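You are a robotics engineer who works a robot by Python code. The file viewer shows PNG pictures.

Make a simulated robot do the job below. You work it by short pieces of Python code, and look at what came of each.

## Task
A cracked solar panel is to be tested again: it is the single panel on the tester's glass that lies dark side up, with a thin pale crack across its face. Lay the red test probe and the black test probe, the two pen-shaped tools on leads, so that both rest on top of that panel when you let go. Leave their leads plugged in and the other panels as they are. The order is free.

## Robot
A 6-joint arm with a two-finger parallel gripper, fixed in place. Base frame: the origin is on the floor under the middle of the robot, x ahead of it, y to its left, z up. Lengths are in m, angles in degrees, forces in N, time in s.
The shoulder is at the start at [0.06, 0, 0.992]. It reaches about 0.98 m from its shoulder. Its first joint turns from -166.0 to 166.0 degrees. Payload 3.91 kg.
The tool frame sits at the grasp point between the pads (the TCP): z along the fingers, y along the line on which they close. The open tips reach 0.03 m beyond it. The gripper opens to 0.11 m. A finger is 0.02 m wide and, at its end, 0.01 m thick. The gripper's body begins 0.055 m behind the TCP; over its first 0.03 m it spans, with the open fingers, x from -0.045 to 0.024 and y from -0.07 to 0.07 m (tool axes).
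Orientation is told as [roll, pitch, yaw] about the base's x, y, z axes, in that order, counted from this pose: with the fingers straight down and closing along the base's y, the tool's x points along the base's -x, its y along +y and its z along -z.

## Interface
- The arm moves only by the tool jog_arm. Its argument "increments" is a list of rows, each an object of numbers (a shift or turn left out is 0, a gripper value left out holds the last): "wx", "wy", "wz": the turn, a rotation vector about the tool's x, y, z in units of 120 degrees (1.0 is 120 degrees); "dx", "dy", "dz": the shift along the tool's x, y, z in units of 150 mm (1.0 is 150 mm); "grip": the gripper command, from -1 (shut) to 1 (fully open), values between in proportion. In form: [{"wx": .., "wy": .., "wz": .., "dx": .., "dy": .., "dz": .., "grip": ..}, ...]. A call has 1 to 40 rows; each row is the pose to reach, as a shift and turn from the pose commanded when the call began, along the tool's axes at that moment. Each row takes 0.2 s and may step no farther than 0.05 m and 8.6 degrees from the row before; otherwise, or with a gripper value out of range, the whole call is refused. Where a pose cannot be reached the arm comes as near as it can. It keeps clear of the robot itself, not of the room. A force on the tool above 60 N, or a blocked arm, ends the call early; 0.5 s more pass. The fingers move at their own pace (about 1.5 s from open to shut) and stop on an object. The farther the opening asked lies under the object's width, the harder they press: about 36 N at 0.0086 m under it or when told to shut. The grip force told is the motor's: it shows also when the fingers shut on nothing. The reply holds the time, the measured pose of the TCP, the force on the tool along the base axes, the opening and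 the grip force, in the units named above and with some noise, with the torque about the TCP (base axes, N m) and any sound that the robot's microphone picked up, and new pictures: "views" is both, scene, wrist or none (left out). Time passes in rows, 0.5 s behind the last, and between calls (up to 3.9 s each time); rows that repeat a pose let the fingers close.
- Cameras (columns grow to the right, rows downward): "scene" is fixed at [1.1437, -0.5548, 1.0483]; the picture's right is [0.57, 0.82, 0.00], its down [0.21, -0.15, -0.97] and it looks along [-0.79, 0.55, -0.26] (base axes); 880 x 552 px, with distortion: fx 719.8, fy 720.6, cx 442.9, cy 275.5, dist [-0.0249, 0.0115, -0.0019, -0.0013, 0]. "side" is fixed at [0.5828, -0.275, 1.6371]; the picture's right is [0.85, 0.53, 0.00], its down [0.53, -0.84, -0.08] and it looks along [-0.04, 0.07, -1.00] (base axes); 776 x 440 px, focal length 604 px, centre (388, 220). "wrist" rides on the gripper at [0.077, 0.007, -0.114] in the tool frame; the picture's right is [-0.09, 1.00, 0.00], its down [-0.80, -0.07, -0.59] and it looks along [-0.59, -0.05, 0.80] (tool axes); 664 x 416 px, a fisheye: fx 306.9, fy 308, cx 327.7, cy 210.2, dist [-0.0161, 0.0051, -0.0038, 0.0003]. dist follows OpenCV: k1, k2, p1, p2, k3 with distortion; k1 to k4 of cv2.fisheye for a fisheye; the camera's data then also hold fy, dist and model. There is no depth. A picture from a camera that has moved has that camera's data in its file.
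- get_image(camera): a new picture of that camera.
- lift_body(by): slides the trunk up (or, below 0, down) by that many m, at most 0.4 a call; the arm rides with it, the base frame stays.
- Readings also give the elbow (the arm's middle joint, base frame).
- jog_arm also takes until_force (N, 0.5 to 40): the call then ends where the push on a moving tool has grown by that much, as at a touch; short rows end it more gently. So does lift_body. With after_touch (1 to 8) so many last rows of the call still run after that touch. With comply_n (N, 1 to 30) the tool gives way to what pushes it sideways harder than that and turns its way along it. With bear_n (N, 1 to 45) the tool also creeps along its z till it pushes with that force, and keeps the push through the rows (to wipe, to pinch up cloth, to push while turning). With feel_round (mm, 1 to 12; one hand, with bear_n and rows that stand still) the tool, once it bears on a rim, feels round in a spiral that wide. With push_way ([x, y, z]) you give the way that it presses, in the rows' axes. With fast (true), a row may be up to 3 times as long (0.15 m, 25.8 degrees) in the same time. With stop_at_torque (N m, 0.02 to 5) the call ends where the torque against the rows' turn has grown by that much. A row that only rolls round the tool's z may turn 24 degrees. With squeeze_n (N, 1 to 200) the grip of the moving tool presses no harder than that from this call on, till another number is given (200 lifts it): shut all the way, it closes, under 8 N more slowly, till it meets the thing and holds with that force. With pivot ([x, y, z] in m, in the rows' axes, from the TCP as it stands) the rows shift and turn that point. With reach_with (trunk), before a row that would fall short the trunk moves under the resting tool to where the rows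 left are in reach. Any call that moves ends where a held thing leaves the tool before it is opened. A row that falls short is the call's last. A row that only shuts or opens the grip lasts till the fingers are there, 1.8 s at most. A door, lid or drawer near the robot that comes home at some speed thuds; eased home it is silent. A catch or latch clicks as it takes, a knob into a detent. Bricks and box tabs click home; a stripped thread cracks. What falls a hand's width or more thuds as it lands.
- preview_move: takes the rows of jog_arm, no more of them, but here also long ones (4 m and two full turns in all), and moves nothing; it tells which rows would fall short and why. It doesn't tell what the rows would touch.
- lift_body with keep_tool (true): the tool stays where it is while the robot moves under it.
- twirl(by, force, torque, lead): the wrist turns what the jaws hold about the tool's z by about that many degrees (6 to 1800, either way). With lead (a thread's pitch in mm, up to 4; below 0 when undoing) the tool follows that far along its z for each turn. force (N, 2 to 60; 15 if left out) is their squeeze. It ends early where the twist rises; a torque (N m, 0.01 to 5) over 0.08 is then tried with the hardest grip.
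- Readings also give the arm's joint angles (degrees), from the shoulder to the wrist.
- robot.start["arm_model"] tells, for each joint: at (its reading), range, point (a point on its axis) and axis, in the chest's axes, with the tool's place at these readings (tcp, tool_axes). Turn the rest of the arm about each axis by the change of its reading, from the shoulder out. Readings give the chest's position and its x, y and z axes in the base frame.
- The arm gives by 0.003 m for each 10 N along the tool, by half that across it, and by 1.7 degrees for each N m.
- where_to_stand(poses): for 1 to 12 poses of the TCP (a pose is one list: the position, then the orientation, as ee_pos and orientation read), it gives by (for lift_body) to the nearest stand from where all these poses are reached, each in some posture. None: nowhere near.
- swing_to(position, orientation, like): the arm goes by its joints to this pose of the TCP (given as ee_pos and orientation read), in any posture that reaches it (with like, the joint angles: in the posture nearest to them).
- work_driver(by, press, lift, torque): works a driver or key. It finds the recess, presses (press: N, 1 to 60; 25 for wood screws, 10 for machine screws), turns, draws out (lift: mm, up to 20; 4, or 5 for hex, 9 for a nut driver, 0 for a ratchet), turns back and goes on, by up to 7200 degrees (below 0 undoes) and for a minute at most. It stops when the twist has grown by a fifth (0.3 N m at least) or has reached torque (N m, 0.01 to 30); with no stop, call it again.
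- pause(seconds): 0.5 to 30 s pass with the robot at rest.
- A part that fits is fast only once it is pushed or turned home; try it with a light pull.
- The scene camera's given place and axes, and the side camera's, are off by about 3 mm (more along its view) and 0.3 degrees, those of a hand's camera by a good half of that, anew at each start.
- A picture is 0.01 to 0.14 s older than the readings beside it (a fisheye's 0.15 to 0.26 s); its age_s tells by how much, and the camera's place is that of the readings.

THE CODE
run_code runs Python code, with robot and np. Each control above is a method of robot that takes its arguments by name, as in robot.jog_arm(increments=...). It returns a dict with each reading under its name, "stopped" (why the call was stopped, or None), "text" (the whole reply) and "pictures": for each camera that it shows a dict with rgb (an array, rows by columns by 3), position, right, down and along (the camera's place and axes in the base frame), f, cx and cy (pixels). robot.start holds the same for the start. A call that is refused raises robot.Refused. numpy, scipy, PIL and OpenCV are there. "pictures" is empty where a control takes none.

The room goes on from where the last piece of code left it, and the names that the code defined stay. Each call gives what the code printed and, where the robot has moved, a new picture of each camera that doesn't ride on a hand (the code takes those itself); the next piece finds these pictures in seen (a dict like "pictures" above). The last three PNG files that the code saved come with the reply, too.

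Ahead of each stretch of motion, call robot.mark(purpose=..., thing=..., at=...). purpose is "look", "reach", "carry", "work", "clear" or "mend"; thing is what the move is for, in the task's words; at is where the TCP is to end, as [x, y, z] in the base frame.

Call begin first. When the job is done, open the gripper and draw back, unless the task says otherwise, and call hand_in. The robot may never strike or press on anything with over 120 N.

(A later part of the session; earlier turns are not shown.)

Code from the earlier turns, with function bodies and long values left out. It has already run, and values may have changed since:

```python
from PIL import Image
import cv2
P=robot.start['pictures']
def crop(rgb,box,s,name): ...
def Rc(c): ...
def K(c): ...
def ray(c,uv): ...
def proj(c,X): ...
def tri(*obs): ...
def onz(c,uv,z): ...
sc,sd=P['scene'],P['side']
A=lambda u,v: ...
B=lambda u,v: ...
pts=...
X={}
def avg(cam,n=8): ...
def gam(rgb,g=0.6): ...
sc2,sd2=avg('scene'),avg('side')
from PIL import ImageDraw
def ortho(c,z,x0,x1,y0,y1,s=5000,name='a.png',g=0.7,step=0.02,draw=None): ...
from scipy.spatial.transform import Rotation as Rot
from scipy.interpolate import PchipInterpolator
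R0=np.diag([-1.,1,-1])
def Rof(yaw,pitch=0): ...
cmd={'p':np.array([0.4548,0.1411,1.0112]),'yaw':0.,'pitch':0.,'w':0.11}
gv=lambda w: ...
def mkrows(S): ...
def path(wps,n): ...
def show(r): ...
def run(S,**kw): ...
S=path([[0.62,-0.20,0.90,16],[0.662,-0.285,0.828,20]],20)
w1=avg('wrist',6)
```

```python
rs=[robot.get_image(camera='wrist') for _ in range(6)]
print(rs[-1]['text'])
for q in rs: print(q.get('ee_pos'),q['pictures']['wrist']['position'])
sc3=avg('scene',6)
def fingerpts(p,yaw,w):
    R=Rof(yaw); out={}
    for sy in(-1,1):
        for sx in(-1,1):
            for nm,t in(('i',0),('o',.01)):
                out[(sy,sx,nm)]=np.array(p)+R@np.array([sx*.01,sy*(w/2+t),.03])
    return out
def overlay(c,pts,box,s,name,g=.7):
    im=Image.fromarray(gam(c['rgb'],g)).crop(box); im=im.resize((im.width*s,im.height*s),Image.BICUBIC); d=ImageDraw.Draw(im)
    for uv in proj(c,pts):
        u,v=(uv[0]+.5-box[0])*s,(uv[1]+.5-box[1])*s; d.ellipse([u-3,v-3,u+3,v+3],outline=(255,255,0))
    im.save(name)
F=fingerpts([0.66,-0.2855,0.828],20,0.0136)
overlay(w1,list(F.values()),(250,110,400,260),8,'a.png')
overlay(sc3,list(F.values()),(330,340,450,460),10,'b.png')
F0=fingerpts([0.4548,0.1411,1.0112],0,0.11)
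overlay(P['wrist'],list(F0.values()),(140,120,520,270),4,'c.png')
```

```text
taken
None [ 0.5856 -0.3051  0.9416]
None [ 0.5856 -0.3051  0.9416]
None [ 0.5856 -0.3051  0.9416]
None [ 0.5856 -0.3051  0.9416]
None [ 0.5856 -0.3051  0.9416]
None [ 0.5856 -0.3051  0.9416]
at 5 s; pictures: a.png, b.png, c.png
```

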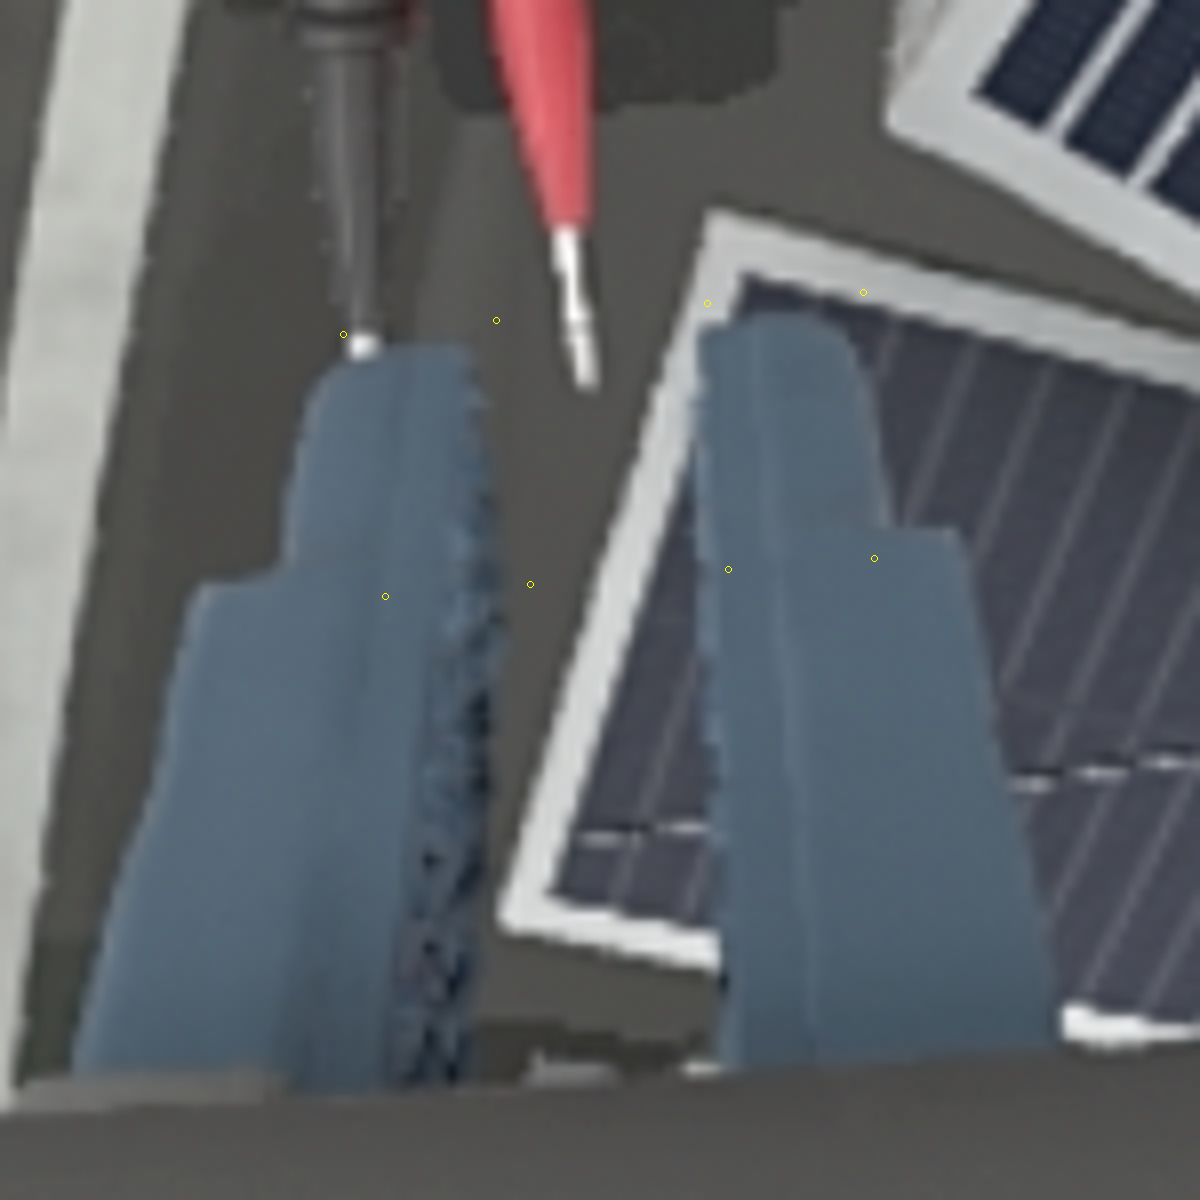

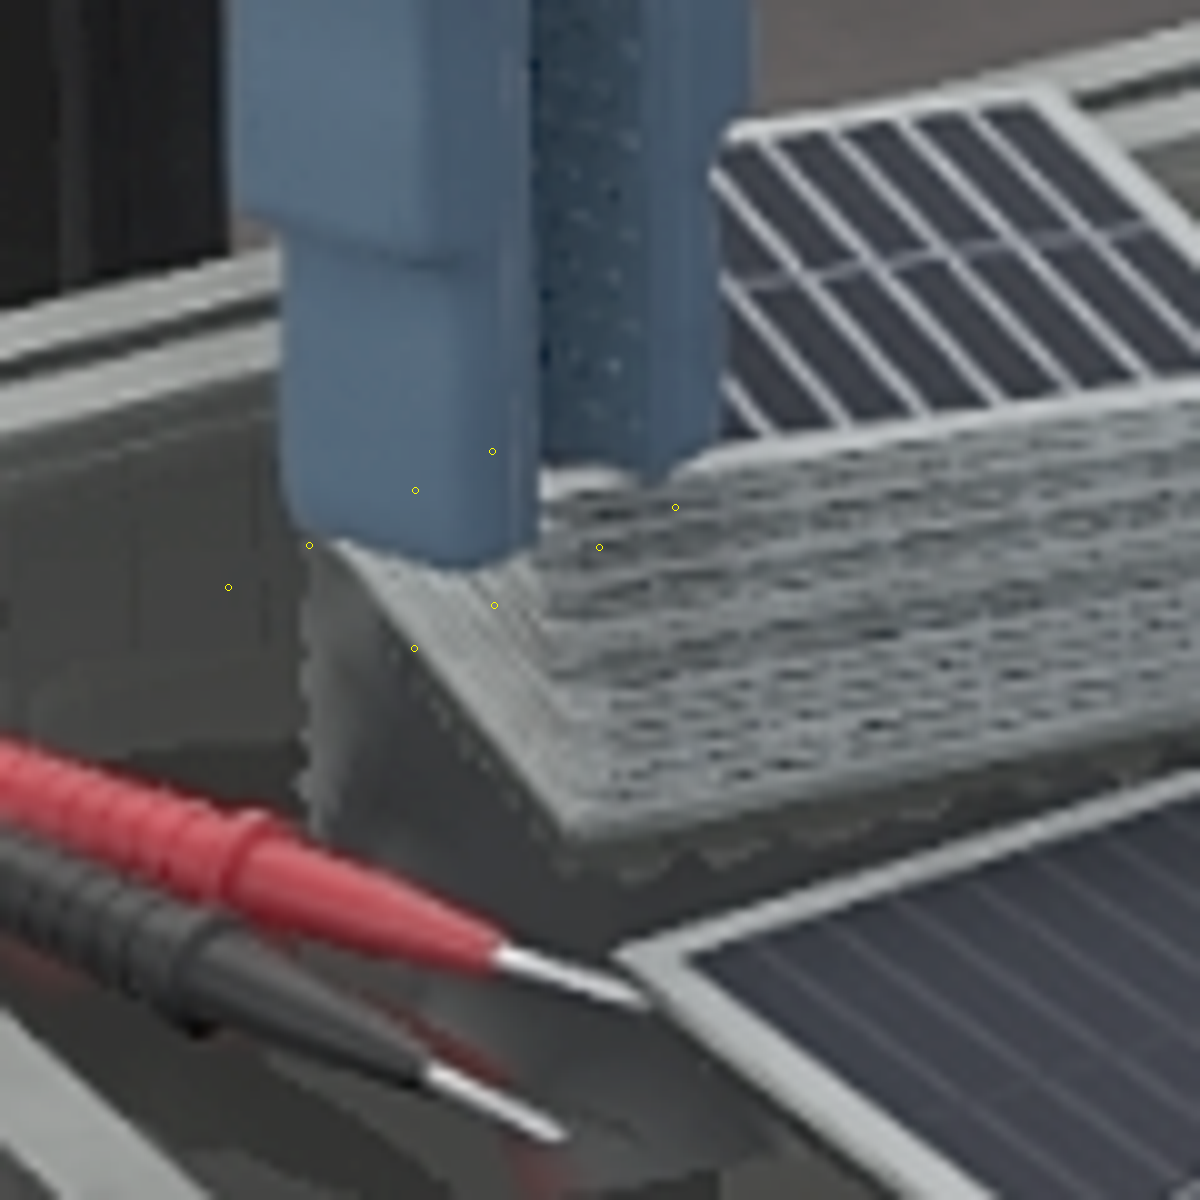

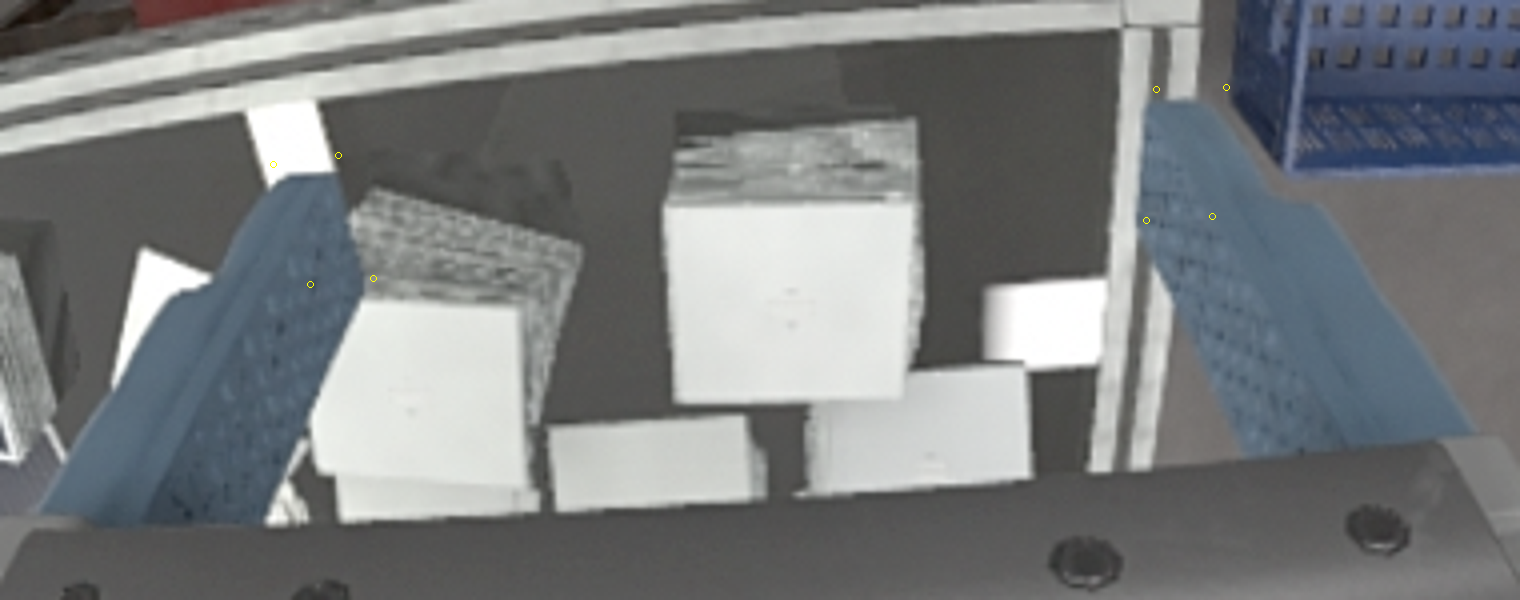

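```python
from scipy.optimize import least_squares
C=lambda x0,y0,s:(lambda u,v:(x0+u/s-.5,y0+v/s-.5))
W6,W8,W2,W4,S10,S7=C(230,10,6),C(250,110,8),C(0,0,2),C(140,120,4),C(330,340,10),C(510,0,7)
obs=[]
for k,(a,b) in pts.items():
    if k in('redtail',): continue
    obs+= [(k,'sc',A(*a),.6),(k,'sd',B(*b),.5)]
for k,uv in {'panL':W6(652,757),'redtip':W6(561,893),'rednose':W6(543,770),'redguard':W6(515,527),'blknose':W6(393,850),'blkguard':W6(383,620),'stB':W6(783,690),'panB':W8(497,925),'stL':W2(877,12),'stT':W2(1068,181),'stR':W2(925,368)}.items(): obs.append((k,'w1',uv,.8))
for k,uv in {'corner':W2(132,322),'stL':W2(198,388),'stR':W2(288,470),'A':W4(665,203),'B':W4(912,203),'C':W4(903,399),'D':W4(675,403)}.items(): obs.append((k,'w0',uv,1))
obs+=[('A','sc',(614,298),1.),('B','sc',(659,289),1.),('C','sc',(709,304),1.),('D','sc',(663,316),1.),('A','sd',(519,36),1.),('D','sd',(561,69),1.),('C','sd',(595,26),1.)]
names=sorted({o[0] for o in obs})
p0,p1=np.array([0.4548,0.1411,1.0112]),np.array([0.6599,-0.2857,0.8279])
fobs=[('w1',p1,20,.0136,-1,1,W8(470,345)),('w1',p1,20,.0136,1,1,W8(699,326)),
('w0',p0,0,.11,-1,1,W4(334,173)),('w0',p0,0,.11,1,1,W4(1146,101)),('w0',p0,0,.11,-1,-1,W4(364,285)),('w0',p0,0,.11,1,-1,W4(1138,222)),
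('sc',p1,20,.0136,-1,-1,S10(538,545)),('sc',p1,20,.0136,1,-1,S10(645,488)),('sc',p0,0,.11,-1,-1,S7(308,936)),('sc',p0,0,.11,1,1,S7(658,908))]
def fix(c,e):
    c=dict(c); R=Rc(c); c['position']=np.array(c['position'])+R.T@e[:3]; R2=Rot.from_rotvec(e[3:6]).as_matrix()@R
    c['right'],c['down'],c['along']=R2; return c
raw={'sc':sc,'sd':sd,'w0':P['wrist'],'w1':w1}
def cams(x): return {'sc':fix(sc,x[0:6]),'sd':fix(sd,x[6:12]),'w0':fix(P['wrist'],x[12:18]),'w1':fix(w1,x[12:18])}
def res(x):
    cs=cams(x); Q=dict(zip(names,x[21:].reshape(-1,3))); r=[]
    for k,c,uv,s in obs: r+=list((proj(cs[c],Q[k])[0]-uv)/s)
    for c,p,yaw,w,sy,sx,uv in fobs: r+=list((proj(cs[c],p+Rof(yaw)@[sx*(.01+x[18]),sy*(w/2+x[19]),.03+x[20]])[0]-uv)/.8)
    sg=np.array([.003,.003,.005,.005,.005,.005])
    return np.r_[r,x[0:6]/sg,x[6:12]/sg,x[12:18]/(sg*.55),x[18:21]/[.001,.001,.001]]
x0=np.r_[np.zeros(21),np.concatenate([tri(*[(raw[c],uv) for k,c,uv,s in obs if k==n])[0] for n in names])]
sol=least_squares(res,x0,loss='soft_l1',x_scale=.001); E=sol.x
print(E[:18].reshape(3,6),E[18:21],np.sqrt(np.mean(sol.fun**2)),np.abs(sol.fun).max())
Q=dict(zip(names,E[21:].reshape(-1,3)))
for k in names: print(k,Q[k])
cs=cams(E)
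ortho(cs['w1'],Q['rednose'][2],0.59,0.71,-0.335,-0.25,s=10000,name='a.png',step=.01,g=.6)
ortho(fix(sd2,E[6:12]),0.753,0.52,0.84,-0.42,-0.11,s=3500,name='b.png')
```

```text
[[-0.0015  0.0019 -0.0062  0.004   0.0042  0.0005]
 [-0.0013  0.001  -0.0006  0.0012  0.0012 -0.0009]
 [ 0.0014 -0.0005 -0.0043  0.0002  0.0013 -0.0016]] [-0.0005  0.001   0.    ] 0.6683627942582563 3.931788191281574
A [0.5642 0.1052 0.7837]
B [0.5702 0.1839 0.7838]
C [0.6501 0.1784 0.7843]
D [0.6445 0.0979 0.7834]
blkguard [ 0.6479 -0.3096  0.7555]
blknose [ 0.6749 -0.3029  0.7554]
blktip [ 0.6899 -0.2985  0.7546]
corner [ 0.4987 -0.3499  0.7493]
corner2 [ 0.4988 -0.323   0.7497]
panB [ 0.7389 -0.2759  0.7507]
panL [ 0.6585 -0.2759  0.751 ]
panR [ 0.7382 -0.1959  0.7505]
panT [ 0.6587 -0.1959  0.7507]
redguard [ 0.6345 -0.2988  0.7565]
rednose [ 0.6614 -0.2885  0.7556]
redtip [ 0.676  -0.2823  0.7555]
stB [ 0.6362 -0.2712  0.7837]
stL [ 0.5584 -0.2524  0.7834]
stR [ 0.6541 -0.1933  0.7833]
stT [ 0.577  -0.1747  0.7832]
wst [ 0.7513 -0.251   0.7509]
at 5 s; pictures: a.png, b.png
```

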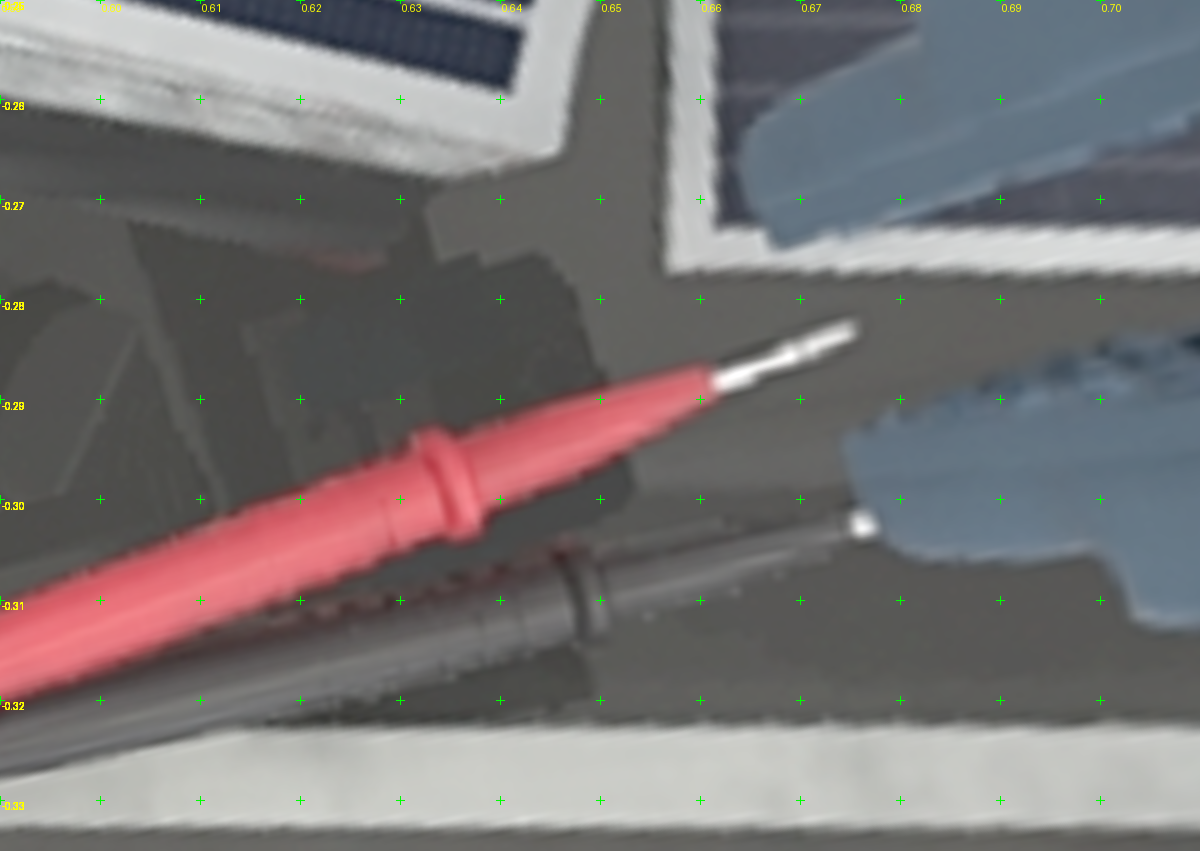

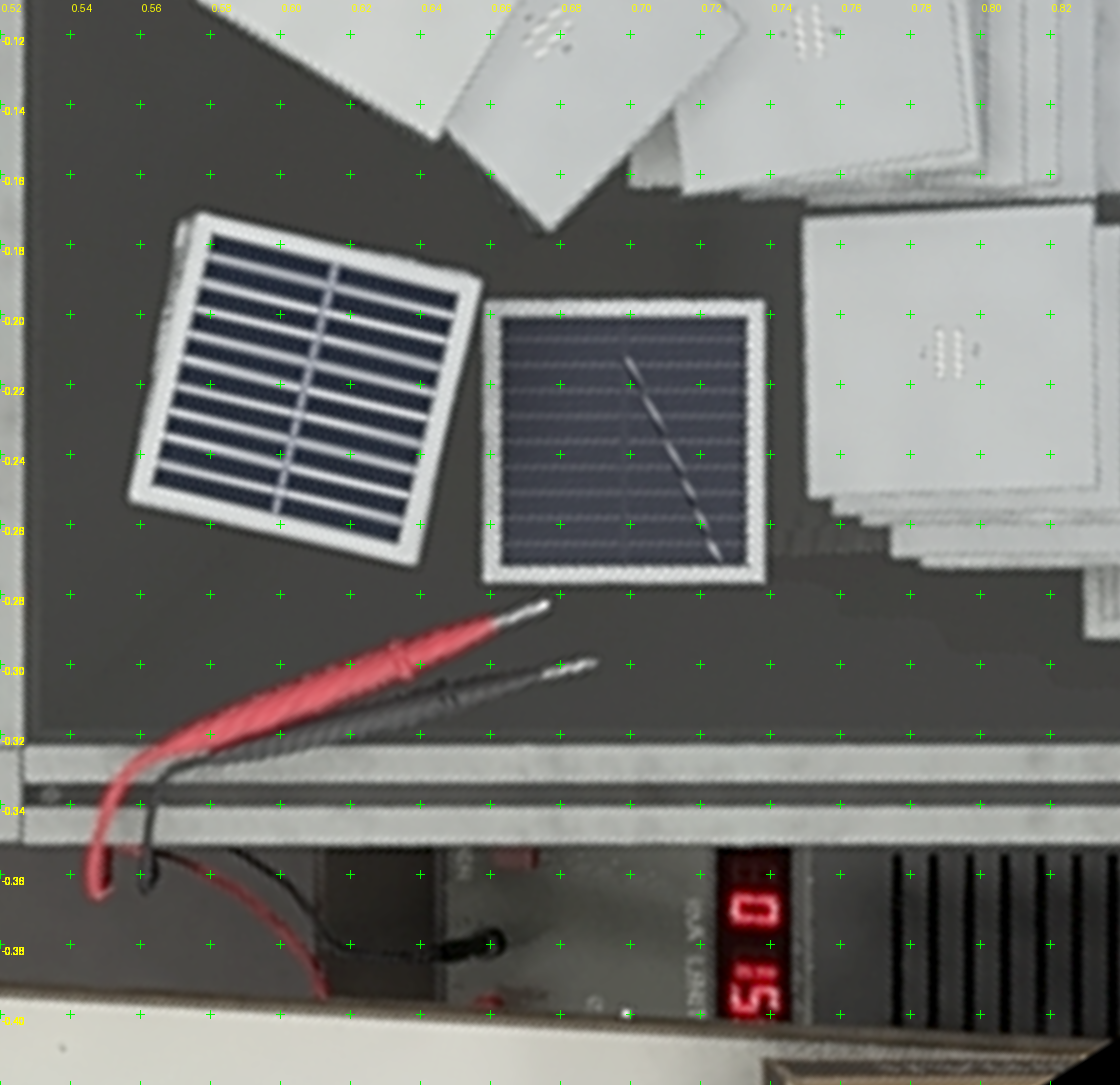

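```python
camoff=Rof(0).T@(P['wrist']['position']-p0)
def wr(n=4):
    c=avg('wrist',n); Rt=Rc(c).T@Rc(P['wrist'])@Rof(0); tcp=c['position']-Rt@camoff
    print('tcp by camera',tcp); return fix(c,E[12:18]),tcp
off=cmd['p']-p1
g0=np.array([0.635,-0.2985]); a=np.radians(21.4); ax=np.array([np.cos(a),np.sin(a)]); lt=np.array([-ax[1],ax[0]])
T=np.r_[g0+.031*ax+.001*lt,0.7935]
robot.mark(purpose='reach',thing='red test probe',at=T.tolist())
S=[s+[0.008] for s in path([[*(T+off),21]],5)]
r=run(S)
w2,t2=wr()
crop(gam(w2['rgb'],.6),(250,60,400,210),8,'a.png')
F=fingerpts(t2,21,r['grip_width'])
polys=[[F[(sy,-1,'i')],F[(sy,1,'i')],F[(sy,1,'o')],F[(sy,-1,'o')],F[(sy,-1,'i')]] for sy in(-1,1)]
ortho(w2,.7555,0.59,0.71,-0.335,-0.25,s=10000,name='b.png',step=.01,g=.6,draw=polys)
crop(gam(avg('scene',4)['rgb'],.7),(330,360,450,470),9,'c.png')
```

```text
{'stopped': None, 't': 5.9, 'ee_pos': [0.6658, -0.2863, 0.7928], 'orientation': [0.2, -0.1, 21.1], 'contact_force': [-0.1, -0.3, 0.0], 'torque': [0.03, -0.05, 0.0], 'grip_width': 0.0073, 'gripper_force': 0.0, 'sound': None}
tcp by camera [ 0.6647 -0.2854  0.7948]
at 6 s; pictures: scene, side, a.png, b.png, c.png
```

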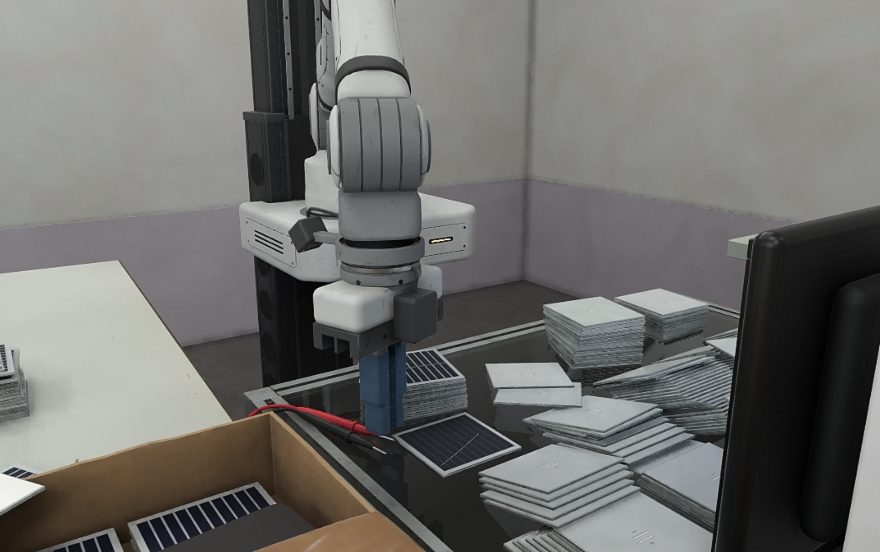

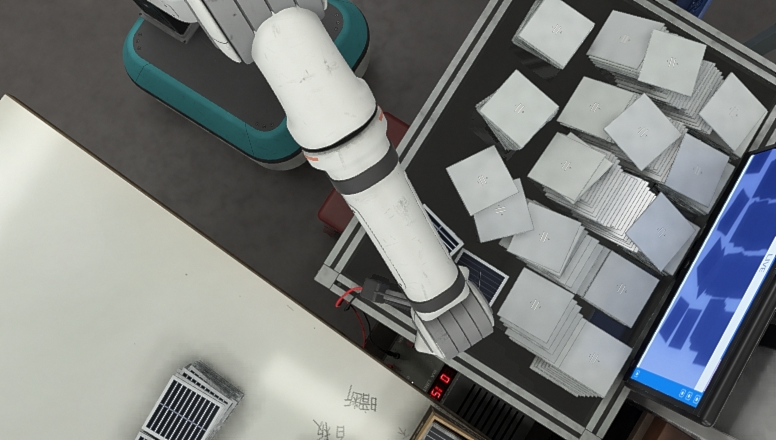

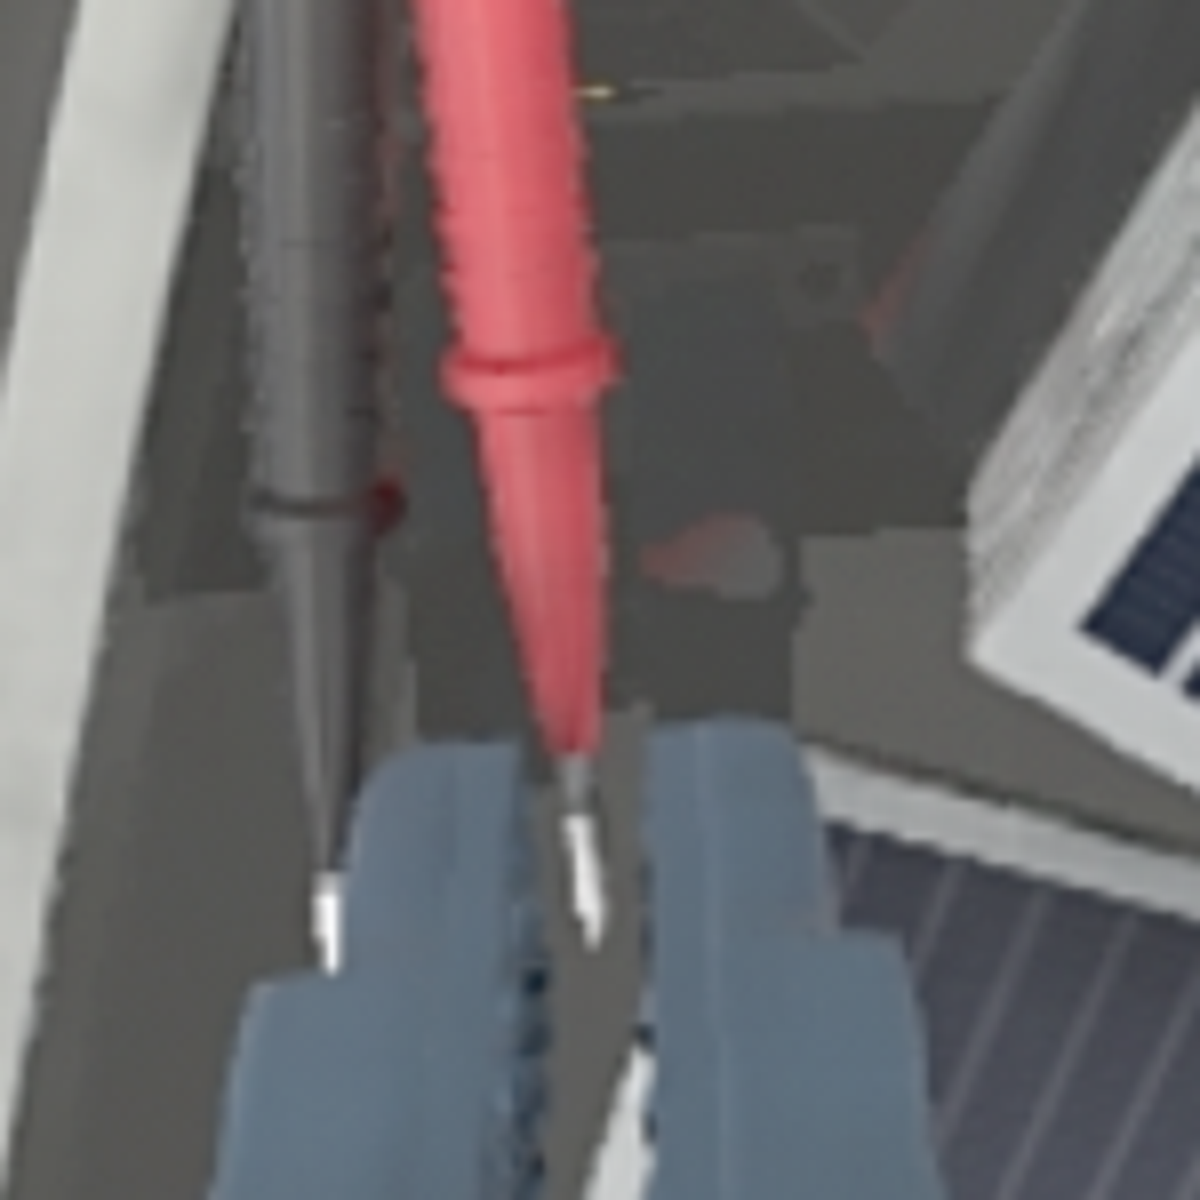

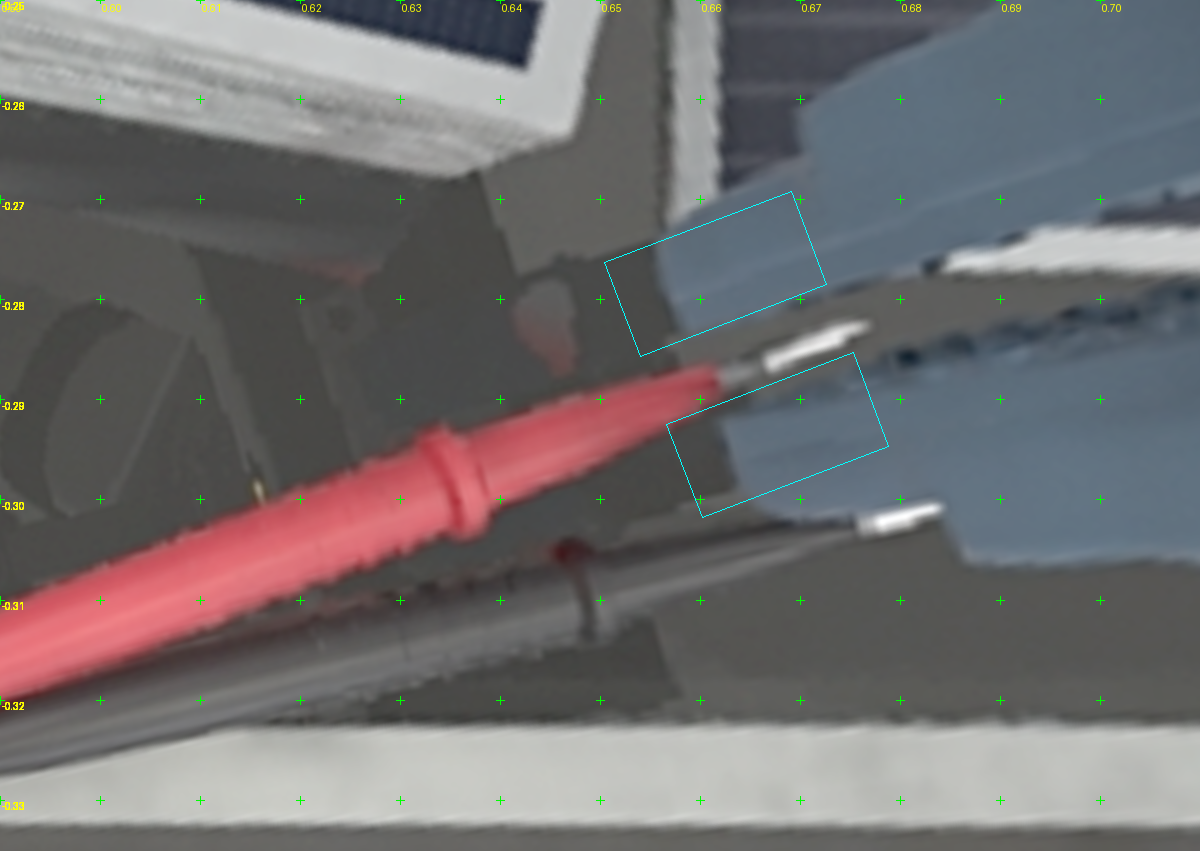

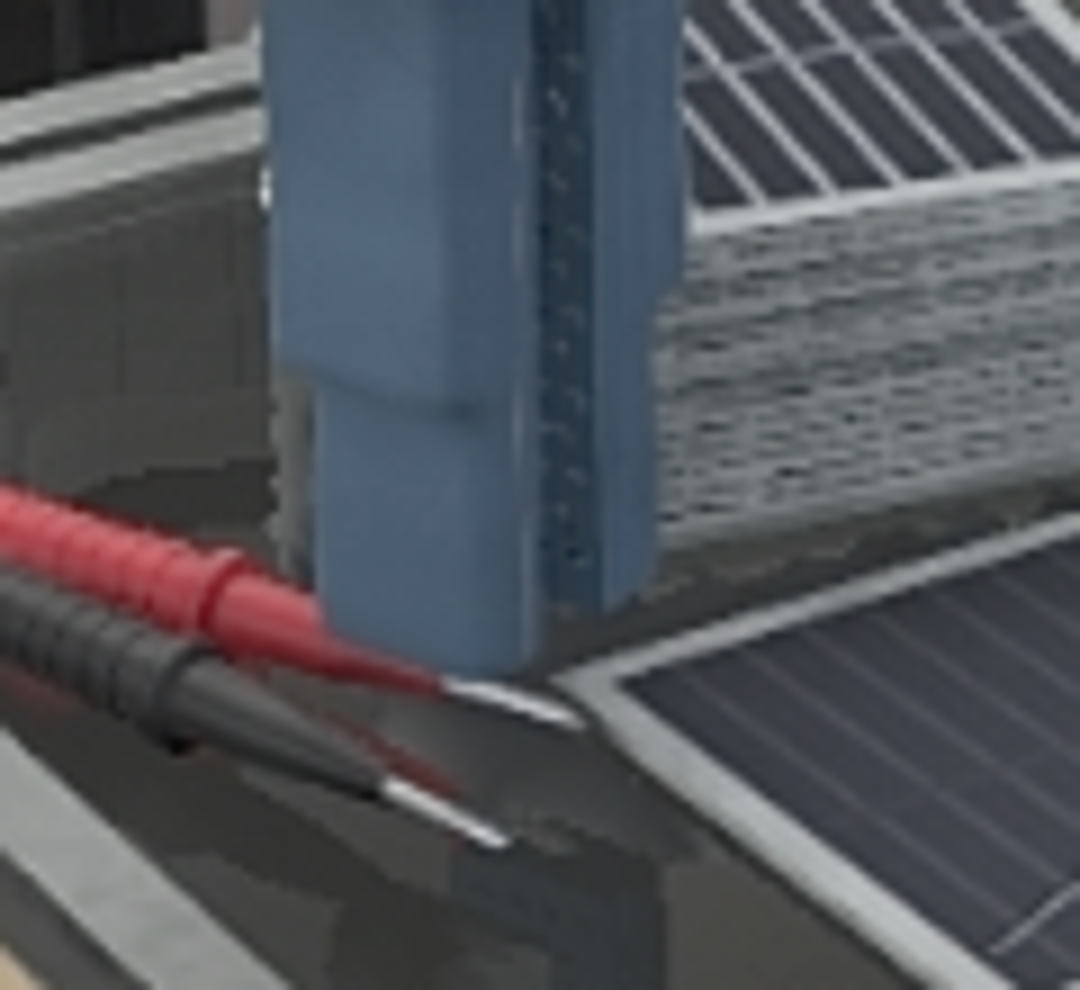

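```python
b=cmd['p'].copy()
w_a=b+np.r_[-.002*ax-.0008*lt,-.008]; w_b=b+np.r_[-.0095*ax-.0013*lt,-.0112]
robot.mark(purpose='reach',thing='red test probe',at=w_b.tolist())
r=run(path([[*w_a,21],[*w_b,21]],5),until_force=4)
w3,t3=wr(2)
crop(gam(w3['rgb'],.6),(250,60,400,210),6,'a.png')
if not r['stopped']:
    r=run([[*cmd['p'],21,0,0.0]],squeeze_n=25)
w4,t4=wr(2)
crop(gam(w4['rgb'],.6),(250,60,400,210),6,'b.png')
crop(gam(avg('scene',4)['rgb'],.7),(330,360,450,470),9,'c.png')
```

```text
{'stopped': None, 't': 7.3, 'ee_pos': [0.6569, -0.2904, 0.7849], 'orientation': [0.2, -0.1, 21.1], 'contact_force': [-0.1, -0.1, -0.9], 'torque': [-0.01, 0.01, 0.02], 'grip_width': 0.0073, 'gripper_force': 0.1, 'sound': None}
tcp by camera [ 0.6565 -0.291   0.7836]
{'stopped': None, 't': 8.1, 'ee_pos': [0.6567, -0.2898, 0.7827], 'orientation': [0.2, -0.1, 21.1], 'contact_force': [-0.2, 0.6, 0.3], 'torque': [-0.01, -0.01, 0.02], 'grip_width': 0.0056, 'gripper_force': 26.7, 'sound': None}
tcp by camera [ 0.6567 -0.2911  0.7832]
at 8 s; pictures: scene, side, a.png, b.png, c.png
```

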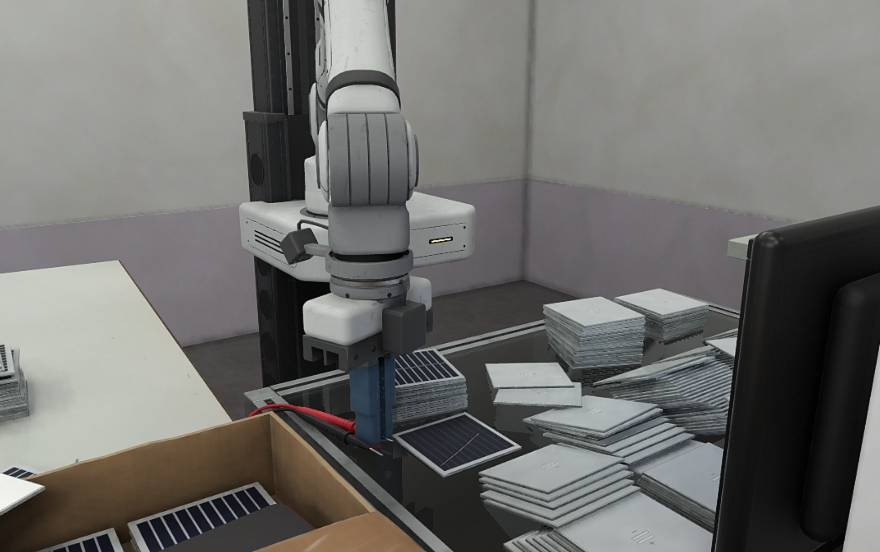

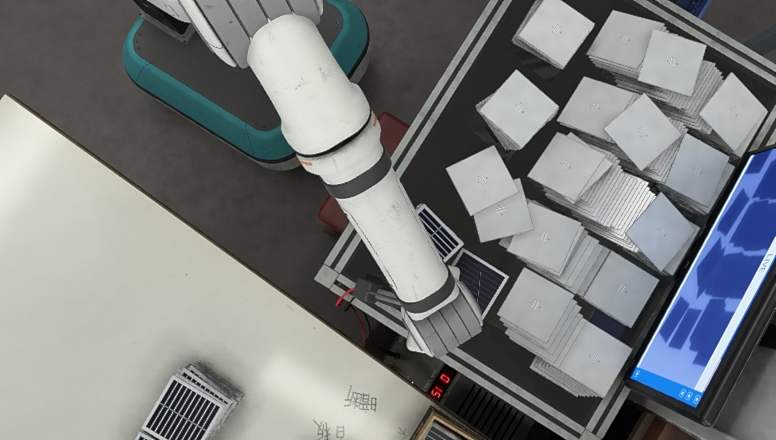

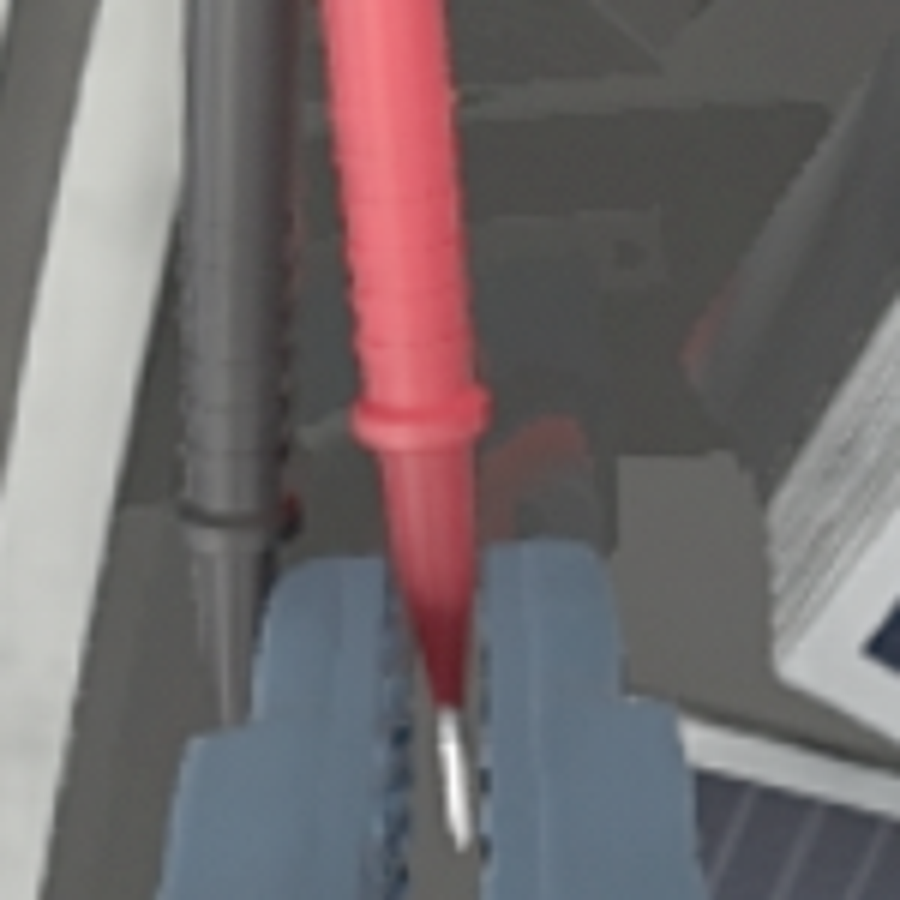

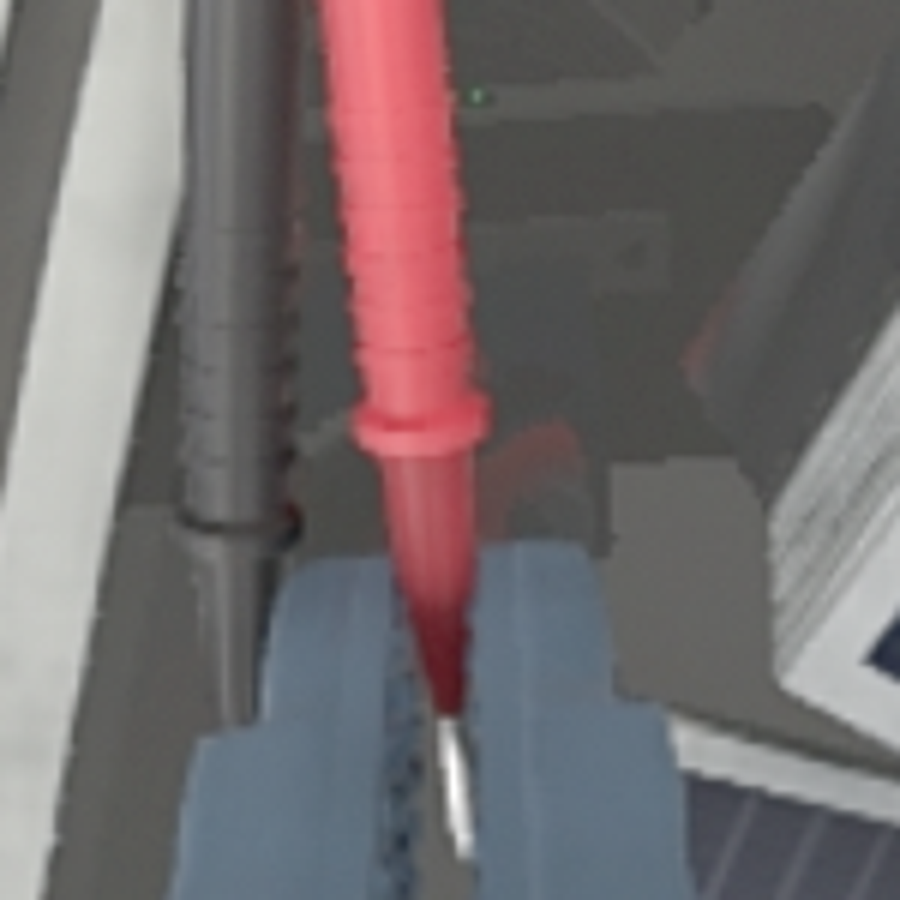

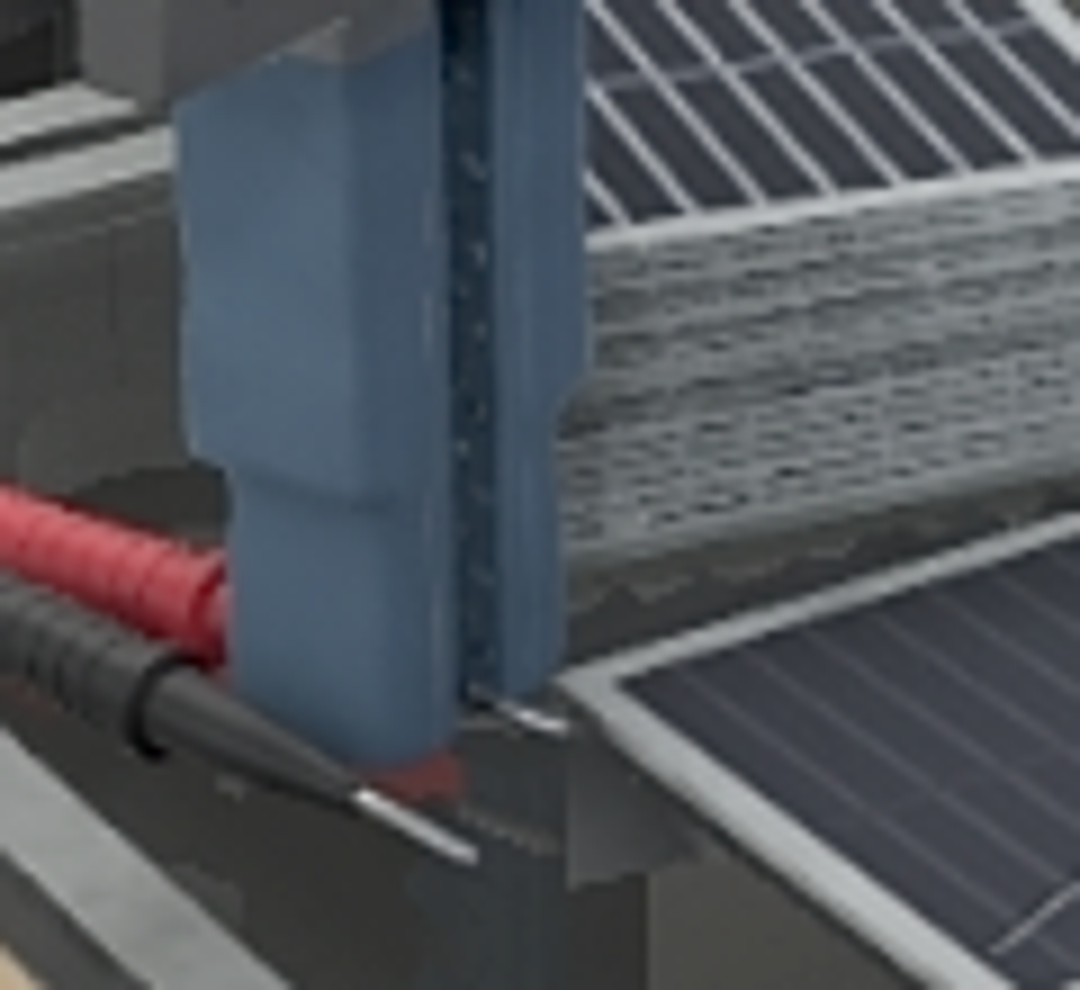

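```python
zg=cmd['p'][2]; print(cmd)
robot.mark(purpose='carry',thing='red test probe',at=[0.710,-0.198,zg+.002])
b=cmd['p'].copy()
r=run(path([[b[0]+.003,b[1]+.001,zg+.012,21],[0.685,-0.268,zg+.022,31]],7))
def look(box=(230,330,550,500)):
    w,t=wr(2); crop(gam(w['rgb'],.7),(130,0,530,260),3,'a.png')
    s=fix(avg('scene',4),E[:6]); crop(gam(s['rgb'],.7),box,4,'b.png')
    d=fix(avg('side',4),E[6:12]); crop(gam(d['rgb'],.7),(310,200,530,380),6,'c.png'); return w,s,d
w,s,d=look()
```

```text
{'p': array([ 0.6572, -0.2902,  0.7824]), 'yaw': 21, 'pitch': 0, 'w': 0.11}
{'stopped': None, 't': 9.8, 'ee_pos': [0.6857, -0.2661, 0.8049], 'orientation': [0.1, 0.0, 31.0], 'contact_force': [-0.2, 0.1, -0.6], 'torque': [0.01, -0.03, 0.01], 'grip_width': 0.0057, 'gripper_force': 22.4, 'sound': None}
tcp by camera [ 0.6841 -0.2685  0.8046]
at 10 s; pictures: scene, side, a.png, b.png, c.png
```

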